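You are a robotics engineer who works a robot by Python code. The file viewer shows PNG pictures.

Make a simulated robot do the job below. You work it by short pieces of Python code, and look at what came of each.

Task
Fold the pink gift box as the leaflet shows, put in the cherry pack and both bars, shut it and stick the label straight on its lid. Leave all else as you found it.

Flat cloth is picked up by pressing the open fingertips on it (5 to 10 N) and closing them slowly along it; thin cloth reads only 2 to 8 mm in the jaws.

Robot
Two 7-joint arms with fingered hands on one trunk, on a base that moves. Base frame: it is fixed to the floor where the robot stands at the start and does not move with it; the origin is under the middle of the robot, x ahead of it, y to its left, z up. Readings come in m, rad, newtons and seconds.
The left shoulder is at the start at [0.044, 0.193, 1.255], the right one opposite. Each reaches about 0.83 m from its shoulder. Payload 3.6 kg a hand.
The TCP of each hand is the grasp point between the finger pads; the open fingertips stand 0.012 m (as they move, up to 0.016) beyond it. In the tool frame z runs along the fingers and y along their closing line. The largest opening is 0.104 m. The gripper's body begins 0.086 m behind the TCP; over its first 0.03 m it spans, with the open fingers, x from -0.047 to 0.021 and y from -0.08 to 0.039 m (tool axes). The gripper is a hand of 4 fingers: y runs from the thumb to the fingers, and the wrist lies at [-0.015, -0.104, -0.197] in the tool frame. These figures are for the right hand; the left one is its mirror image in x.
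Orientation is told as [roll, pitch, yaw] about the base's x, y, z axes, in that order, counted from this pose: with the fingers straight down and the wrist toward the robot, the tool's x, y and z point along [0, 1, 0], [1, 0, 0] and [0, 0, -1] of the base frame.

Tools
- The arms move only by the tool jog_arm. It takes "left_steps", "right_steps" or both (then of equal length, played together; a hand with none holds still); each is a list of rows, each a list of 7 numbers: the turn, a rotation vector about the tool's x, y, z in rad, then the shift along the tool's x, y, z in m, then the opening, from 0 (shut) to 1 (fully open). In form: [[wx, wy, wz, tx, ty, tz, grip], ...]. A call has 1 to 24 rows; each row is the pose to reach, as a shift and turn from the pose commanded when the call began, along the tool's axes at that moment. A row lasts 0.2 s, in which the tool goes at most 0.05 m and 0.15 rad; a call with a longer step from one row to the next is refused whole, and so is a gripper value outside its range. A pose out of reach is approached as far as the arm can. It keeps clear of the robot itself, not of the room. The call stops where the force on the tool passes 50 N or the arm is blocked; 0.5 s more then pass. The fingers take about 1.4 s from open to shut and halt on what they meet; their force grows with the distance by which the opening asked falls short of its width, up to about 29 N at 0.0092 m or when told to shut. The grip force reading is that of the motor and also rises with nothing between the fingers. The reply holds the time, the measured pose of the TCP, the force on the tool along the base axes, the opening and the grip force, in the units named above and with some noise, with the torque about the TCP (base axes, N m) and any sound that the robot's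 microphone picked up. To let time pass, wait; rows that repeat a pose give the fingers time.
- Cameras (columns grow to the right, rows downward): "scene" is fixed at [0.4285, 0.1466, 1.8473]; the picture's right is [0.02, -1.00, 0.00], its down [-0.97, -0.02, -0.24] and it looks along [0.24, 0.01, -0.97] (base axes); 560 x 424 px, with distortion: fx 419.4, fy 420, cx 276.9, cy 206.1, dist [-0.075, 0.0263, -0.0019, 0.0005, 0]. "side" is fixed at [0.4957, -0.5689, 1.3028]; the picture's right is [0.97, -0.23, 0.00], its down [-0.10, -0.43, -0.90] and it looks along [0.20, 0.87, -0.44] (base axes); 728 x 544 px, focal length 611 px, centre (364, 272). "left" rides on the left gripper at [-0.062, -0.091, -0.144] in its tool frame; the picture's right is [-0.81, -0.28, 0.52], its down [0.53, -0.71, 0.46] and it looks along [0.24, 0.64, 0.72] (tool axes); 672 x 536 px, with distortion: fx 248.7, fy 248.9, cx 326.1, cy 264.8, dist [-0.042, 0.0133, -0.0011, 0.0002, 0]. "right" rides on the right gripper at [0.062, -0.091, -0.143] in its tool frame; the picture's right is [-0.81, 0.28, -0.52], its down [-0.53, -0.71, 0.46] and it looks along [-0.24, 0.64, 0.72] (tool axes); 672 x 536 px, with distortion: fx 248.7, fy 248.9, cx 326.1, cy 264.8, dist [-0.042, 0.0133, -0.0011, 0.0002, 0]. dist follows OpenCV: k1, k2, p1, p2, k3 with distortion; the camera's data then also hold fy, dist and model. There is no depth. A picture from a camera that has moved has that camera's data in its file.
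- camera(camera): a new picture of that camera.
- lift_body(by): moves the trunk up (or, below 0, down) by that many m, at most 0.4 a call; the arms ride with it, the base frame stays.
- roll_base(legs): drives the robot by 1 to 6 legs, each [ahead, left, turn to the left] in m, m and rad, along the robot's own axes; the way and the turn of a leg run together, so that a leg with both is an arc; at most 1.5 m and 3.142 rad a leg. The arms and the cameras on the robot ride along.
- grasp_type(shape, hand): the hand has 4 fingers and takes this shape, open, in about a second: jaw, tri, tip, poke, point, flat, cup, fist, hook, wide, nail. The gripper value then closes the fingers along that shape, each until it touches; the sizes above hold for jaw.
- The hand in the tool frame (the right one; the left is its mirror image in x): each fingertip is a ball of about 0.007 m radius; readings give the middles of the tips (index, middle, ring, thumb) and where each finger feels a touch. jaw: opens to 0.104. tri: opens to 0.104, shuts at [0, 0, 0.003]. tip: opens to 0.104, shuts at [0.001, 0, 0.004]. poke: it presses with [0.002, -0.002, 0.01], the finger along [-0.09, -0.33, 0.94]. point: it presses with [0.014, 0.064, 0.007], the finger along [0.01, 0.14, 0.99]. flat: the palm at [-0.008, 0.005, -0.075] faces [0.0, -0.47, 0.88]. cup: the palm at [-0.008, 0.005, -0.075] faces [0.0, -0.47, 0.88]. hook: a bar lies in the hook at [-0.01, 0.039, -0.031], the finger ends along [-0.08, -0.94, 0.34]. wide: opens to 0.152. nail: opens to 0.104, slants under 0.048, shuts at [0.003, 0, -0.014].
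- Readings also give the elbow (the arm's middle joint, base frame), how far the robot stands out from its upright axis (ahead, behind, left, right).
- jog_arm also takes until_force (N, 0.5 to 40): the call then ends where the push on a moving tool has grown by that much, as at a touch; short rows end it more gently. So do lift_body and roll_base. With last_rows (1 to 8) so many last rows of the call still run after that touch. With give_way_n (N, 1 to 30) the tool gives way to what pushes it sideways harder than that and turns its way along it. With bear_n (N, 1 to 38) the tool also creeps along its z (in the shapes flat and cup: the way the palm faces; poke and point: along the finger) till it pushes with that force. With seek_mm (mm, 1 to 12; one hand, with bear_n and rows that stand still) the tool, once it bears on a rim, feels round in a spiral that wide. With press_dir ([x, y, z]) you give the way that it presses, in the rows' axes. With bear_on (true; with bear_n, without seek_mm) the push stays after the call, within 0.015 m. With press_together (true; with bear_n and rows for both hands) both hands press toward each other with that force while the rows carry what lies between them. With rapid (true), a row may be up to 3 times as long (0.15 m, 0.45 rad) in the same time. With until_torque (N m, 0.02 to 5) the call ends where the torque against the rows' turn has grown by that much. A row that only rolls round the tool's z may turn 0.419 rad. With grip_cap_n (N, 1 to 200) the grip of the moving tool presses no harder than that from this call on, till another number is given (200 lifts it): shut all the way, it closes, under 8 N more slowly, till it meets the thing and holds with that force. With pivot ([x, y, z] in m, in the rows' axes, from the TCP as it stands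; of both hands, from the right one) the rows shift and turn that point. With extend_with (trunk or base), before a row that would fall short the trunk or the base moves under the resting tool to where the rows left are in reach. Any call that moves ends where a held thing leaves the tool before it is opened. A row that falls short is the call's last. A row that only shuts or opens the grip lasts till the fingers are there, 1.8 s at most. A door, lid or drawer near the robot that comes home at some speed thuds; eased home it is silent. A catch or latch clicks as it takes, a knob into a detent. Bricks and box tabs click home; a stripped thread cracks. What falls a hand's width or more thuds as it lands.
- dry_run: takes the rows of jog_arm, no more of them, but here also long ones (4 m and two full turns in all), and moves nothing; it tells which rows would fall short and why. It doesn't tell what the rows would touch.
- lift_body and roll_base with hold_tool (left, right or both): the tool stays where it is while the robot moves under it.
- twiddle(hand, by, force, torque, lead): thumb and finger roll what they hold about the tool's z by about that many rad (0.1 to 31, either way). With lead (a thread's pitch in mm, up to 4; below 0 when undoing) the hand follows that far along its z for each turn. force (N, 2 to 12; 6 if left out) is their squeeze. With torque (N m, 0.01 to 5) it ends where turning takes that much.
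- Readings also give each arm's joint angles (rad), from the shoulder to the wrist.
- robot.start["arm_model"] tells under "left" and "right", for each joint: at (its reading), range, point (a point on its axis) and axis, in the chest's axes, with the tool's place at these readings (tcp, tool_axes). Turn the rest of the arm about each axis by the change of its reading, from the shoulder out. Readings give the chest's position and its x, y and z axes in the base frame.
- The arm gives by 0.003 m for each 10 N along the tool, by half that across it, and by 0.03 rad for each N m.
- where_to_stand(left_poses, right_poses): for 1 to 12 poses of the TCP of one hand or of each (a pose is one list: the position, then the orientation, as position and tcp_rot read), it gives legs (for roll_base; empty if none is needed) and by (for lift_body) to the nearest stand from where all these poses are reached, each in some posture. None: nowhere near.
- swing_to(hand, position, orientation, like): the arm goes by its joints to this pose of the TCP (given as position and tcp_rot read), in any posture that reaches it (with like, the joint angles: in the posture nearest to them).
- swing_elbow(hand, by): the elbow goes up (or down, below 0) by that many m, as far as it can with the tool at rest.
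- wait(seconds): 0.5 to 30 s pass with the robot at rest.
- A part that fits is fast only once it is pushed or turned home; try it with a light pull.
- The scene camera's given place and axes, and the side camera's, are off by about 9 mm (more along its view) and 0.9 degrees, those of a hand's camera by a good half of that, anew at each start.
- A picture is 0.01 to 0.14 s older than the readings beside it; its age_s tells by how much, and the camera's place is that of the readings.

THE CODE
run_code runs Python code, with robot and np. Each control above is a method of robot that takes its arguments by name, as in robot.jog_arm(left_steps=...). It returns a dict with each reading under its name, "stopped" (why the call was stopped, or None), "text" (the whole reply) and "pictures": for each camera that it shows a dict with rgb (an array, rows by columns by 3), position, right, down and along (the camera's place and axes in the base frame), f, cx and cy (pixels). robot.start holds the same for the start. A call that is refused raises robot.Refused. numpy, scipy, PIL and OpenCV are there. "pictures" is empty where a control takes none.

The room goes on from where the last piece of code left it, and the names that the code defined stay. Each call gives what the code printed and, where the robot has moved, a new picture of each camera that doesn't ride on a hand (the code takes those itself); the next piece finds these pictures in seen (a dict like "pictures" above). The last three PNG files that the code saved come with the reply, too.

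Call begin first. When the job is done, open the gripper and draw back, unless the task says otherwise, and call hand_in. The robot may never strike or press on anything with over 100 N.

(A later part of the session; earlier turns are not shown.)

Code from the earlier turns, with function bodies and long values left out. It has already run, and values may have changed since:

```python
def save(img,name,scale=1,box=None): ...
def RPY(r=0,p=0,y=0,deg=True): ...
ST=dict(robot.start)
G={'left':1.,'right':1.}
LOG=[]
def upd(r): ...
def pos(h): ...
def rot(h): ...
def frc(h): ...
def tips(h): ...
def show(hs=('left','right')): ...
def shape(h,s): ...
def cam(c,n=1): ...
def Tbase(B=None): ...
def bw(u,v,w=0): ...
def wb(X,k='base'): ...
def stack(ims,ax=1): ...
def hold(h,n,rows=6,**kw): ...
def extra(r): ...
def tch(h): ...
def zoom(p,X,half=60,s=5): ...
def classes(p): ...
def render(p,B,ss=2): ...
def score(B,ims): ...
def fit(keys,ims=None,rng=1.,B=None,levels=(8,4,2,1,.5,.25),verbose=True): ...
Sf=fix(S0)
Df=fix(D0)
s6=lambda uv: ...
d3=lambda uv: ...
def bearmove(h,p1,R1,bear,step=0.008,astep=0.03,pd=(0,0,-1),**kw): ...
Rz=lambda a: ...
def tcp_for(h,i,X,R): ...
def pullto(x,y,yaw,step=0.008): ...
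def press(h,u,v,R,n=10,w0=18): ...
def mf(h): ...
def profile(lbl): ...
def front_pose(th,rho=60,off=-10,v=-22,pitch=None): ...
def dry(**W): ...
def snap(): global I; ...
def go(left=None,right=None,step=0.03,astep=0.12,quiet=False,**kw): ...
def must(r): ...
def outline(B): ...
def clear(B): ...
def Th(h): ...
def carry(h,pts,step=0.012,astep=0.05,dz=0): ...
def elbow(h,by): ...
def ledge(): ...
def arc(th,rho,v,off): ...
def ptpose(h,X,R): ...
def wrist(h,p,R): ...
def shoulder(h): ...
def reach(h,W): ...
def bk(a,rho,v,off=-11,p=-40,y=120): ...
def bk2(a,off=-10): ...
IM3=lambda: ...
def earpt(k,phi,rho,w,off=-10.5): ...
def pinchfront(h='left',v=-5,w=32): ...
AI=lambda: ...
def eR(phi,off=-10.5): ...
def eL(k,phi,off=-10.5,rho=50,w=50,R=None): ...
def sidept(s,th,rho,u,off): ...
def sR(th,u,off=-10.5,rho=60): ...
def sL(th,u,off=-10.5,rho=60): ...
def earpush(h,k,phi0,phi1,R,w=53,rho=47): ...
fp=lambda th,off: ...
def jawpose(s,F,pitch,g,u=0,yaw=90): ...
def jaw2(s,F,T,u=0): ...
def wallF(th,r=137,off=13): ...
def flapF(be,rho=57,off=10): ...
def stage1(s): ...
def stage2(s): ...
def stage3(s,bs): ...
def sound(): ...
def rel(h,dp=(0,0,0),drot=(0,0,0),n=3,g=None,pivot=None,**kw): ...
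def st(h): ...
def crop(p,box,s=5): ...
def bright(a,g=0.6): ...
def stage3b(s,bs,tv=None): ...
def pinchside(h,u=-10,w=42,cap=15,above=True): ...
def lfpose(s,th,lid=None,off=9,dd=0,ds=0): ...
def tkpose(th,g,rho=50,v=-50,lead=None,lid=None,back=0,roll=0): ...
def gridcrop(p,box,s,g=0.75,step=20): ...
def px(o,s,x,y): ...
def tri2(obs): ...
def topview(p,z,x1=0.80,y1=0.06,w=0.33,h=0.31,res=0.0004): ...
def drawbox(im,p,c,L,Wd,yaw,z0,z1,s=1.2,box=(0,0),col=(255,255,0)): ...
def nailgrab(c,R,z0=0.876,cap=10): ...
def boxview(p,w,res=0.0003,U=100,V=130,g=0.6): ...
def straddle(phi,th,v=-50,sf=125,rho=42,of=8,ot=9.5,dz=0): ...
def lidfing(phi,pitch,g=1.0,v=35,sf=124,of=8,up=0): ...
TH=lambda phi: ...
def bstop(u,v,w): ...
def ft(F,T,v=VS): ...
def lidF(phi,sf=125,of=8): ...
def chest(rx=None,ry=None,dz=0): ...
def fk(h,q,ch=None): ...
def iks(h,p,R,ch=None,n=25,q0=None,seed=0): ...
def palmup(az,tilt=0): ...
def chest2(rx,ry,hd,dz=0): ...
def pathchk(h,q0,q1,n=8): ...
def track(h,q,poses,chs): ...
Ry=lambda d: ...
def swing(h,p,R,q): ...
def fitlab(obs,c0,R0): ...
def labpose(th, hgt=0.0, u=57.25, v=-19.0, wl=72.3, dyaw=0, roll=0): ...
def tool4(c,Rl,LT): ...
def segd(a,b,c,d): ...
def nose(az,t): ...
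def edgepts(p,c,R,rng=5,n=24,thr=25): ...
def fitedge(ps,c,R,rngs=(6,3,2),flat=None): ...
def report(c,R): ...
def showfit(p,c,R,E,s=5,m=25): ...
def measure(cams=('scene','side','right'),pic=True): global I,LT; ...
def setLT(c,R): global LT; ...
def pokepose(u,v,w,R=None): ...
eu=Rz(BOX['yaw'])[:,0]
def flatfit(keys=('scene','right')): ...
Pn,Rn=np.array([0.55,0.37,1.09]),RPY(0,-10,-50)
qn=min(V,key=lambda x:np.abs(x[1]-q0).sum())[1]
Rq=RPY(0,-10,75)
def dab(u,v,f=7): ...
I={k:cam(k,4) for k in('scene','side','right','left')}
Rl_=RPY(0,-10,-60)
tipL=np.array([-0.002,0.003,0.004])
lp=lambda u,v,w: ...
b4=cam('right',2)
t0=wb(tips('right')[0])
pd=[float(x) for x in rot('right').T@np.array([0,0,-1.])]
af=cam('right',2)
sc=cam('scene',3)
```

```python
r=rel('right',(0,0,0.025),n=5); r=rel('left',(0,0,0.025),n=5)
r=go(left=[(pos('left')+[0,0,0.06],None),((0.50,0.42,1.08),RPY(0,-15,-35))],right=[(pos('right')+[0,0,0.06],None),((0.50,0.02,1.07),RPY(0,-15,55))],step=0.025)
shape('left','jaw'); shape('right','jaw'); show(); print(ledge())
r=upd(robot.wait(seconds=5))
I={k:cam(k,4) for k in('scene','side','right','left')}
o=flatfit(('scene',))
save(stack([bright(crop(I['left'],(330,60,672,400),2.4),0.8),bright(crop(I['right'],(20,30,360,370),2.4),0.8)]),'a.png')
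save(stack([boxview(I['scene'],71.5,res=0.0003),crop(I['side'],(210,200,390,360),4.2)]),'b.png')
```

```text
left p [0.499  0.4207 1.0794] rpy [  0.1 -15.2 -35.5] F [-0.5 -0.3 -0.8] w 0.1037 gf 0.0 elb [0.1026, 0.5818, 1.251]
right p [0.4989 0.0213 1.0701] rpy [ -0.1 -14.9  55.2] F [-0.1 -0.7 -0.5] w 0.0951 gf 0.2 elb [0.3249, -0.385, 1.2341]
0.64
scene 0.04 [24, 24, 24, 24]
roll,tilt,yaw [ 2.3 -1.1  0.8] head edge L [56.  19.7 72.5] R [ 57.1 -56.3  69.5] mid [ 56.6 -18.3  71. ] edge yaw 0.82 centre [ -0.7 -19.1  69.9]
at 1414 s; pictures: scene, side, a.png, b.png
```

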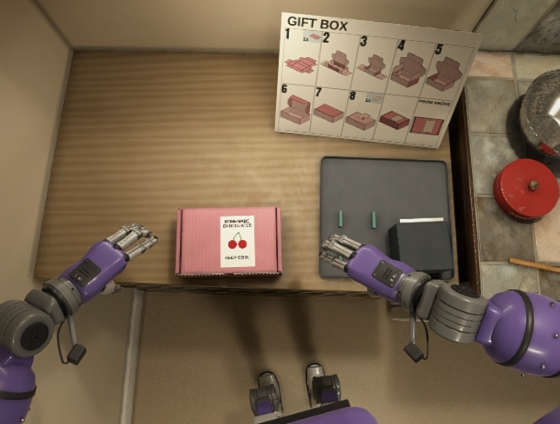

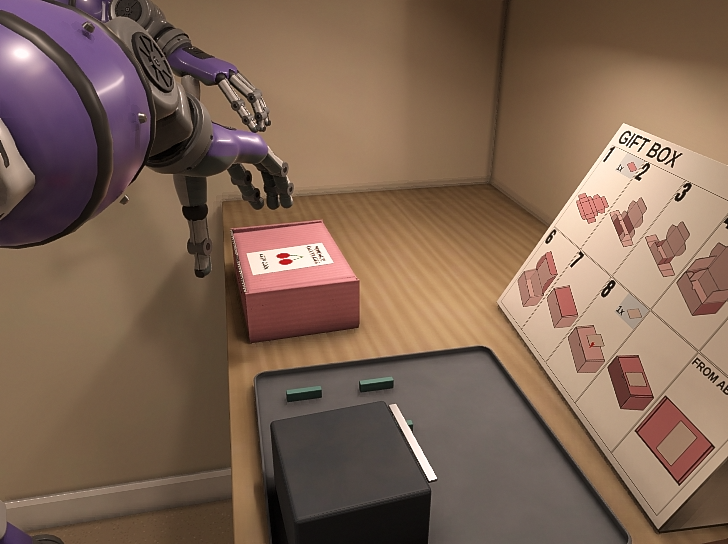

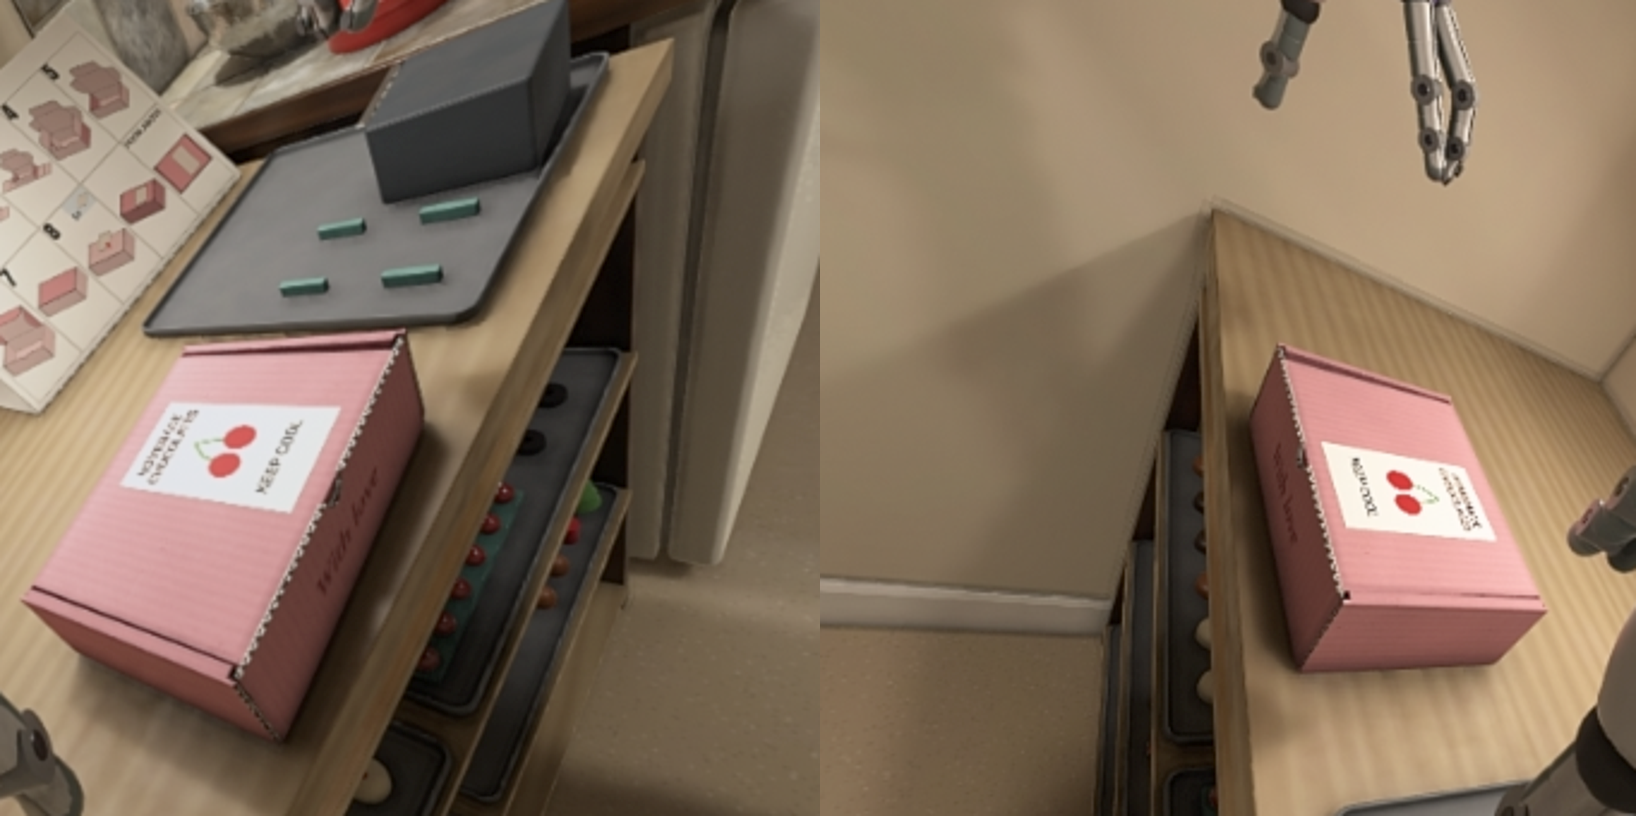

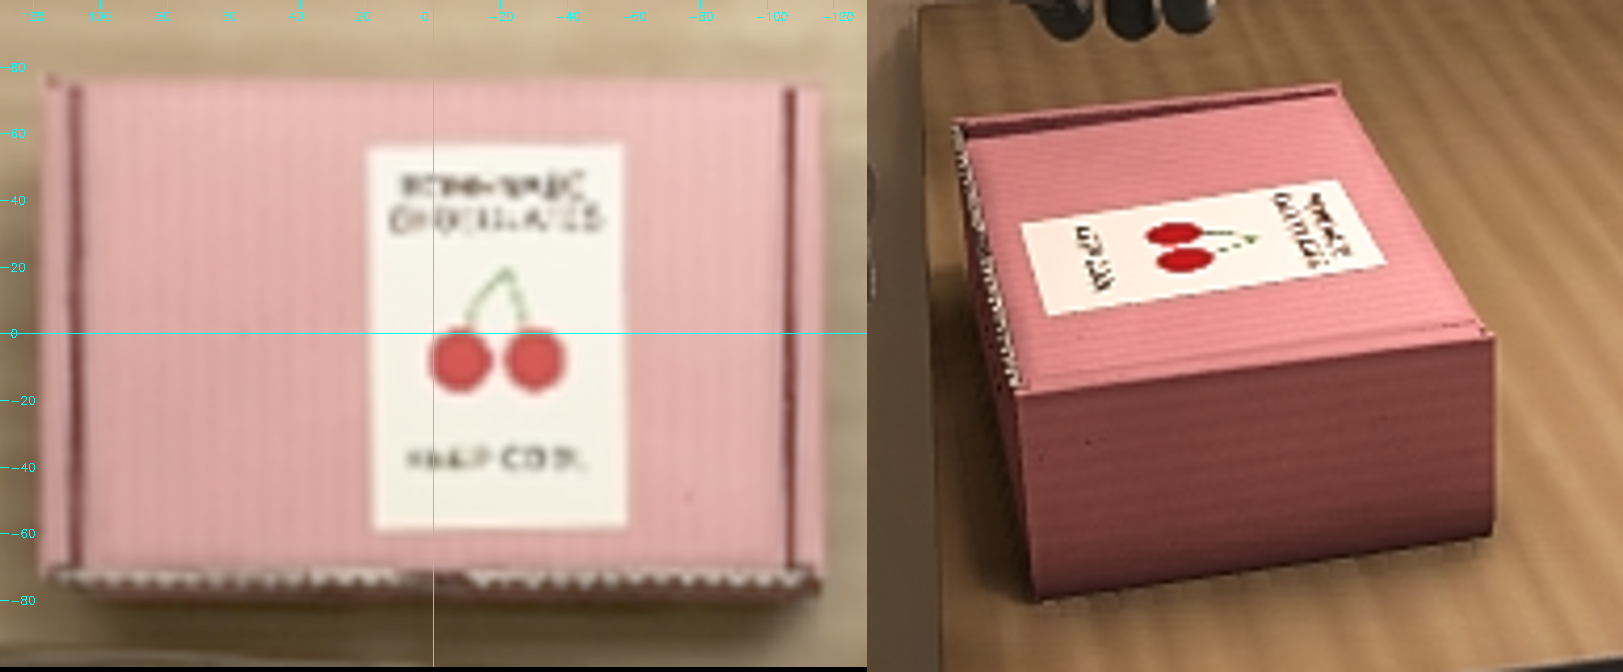

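```python
r=go(right=[((0.47,-0.12,1.08),RPY(0,-15,30),1.0)],step=0.03)
r=upd(robot.roll_base(legs=[[-0.11,0,0]])); print(r['stopped'],ST['robot x, y, heading'],ledge()); show()
sc=cam('scene',4); sd=cam('side',4)
save(stack([crop(Sf,(0,0,560,424),1.45),crop(sc,(0,0,560,424),1.45)]),'a.png')
save(stack([crop(Df,(0,0,728,544),1.1),crop(sd,(0,0,728,544),1.1)]),'b.png')
```

```text
> ['right hand out of reach, approached as far as the arm can: row 1 (row 1: joint 4 at its end (1 is at the shoulder); short by 0.029 m and 0.087 rad)']
None [-0.0074, 0.0511, 0.197] 0.617
left p [0.3917 0.401  1.0798] rpy [ -0.1 -15.3 -35.3] F [-0.4 -0.2  0.9] w 0.1037 gf 0.1 elb [-0.0077, 0.5651, 1.2508]
right p [0.3912 0.0004 1.0708] rpy [ -0.1 -14.9  55.3] F [-0.5  0.   0.9] w 0.0984 gf 0.0 elb [0.2209, -0.4062, 1.2368]
at 1417 s; pictures: scene, side, a.png, b.png
```

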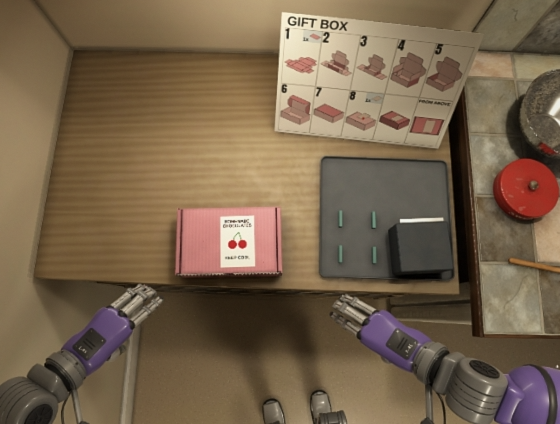

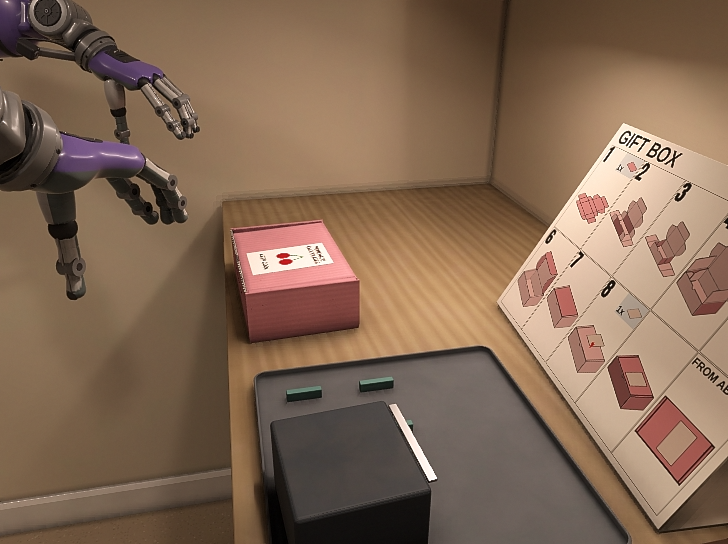

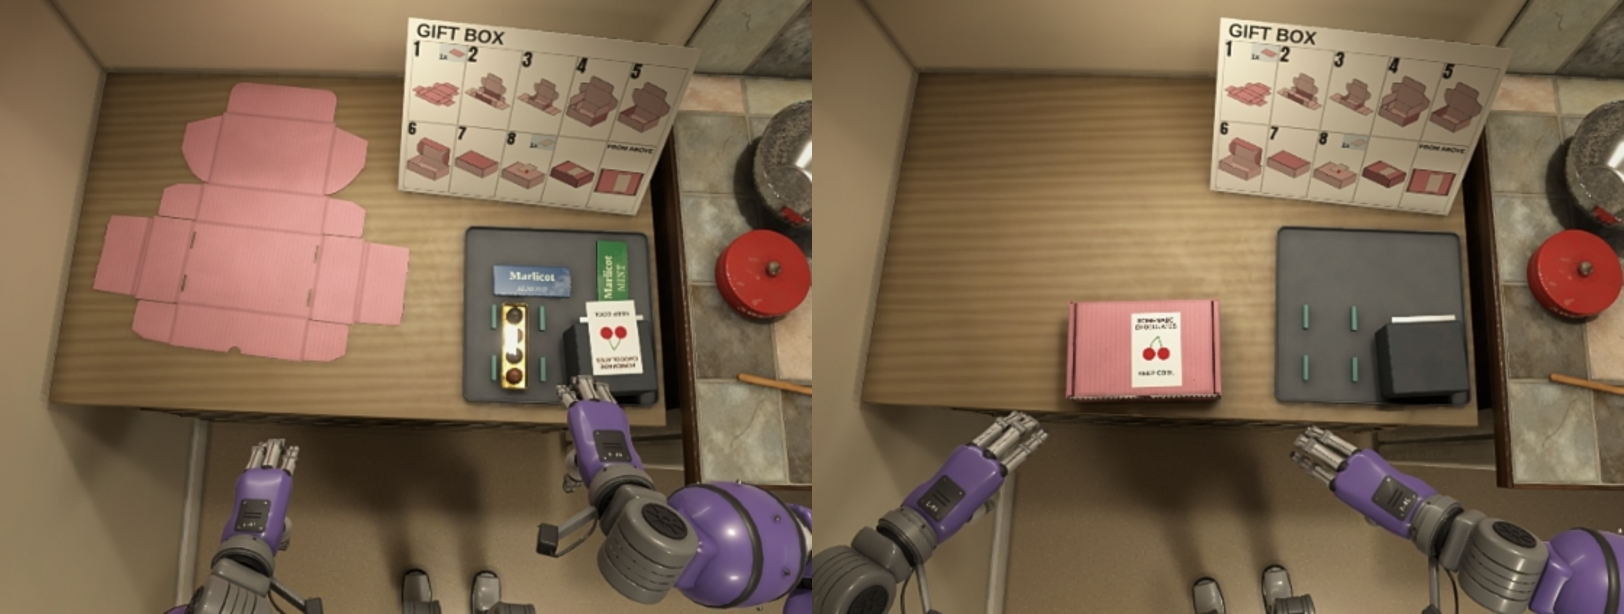

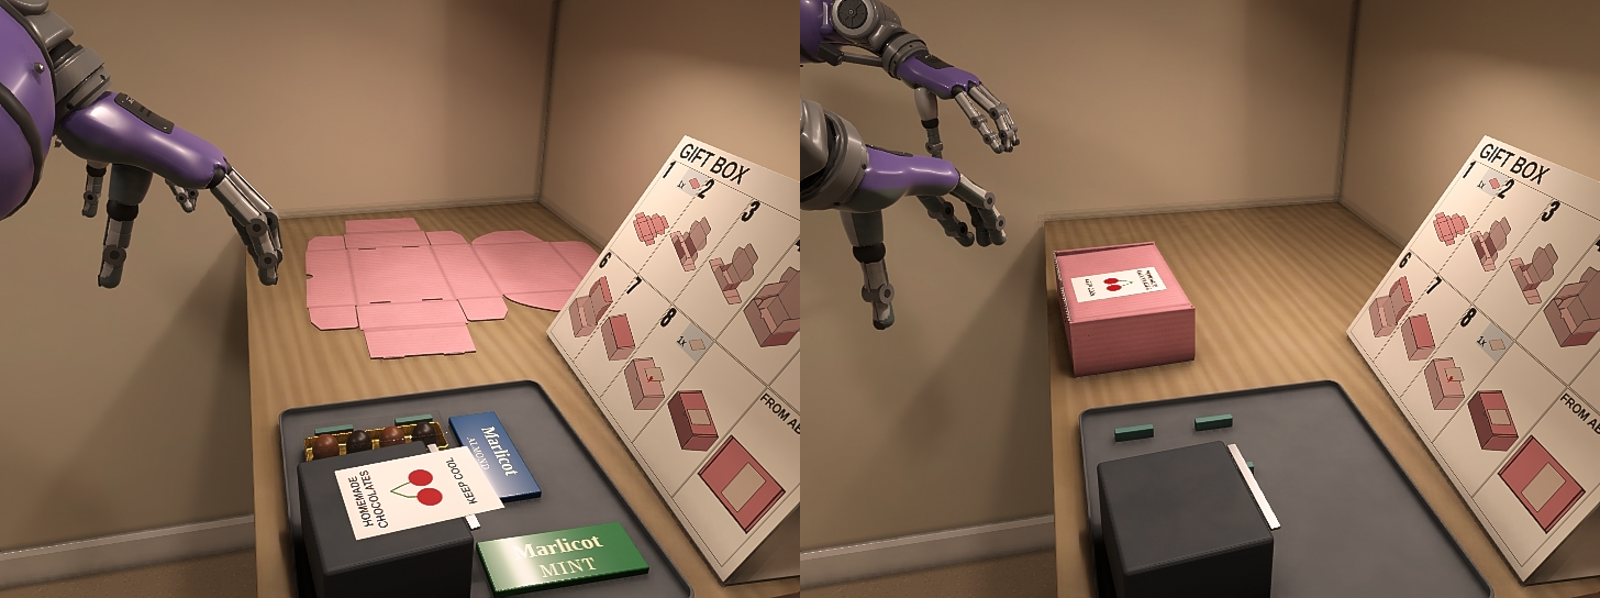

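Request:
hand_in()

```text
Handed in.
```

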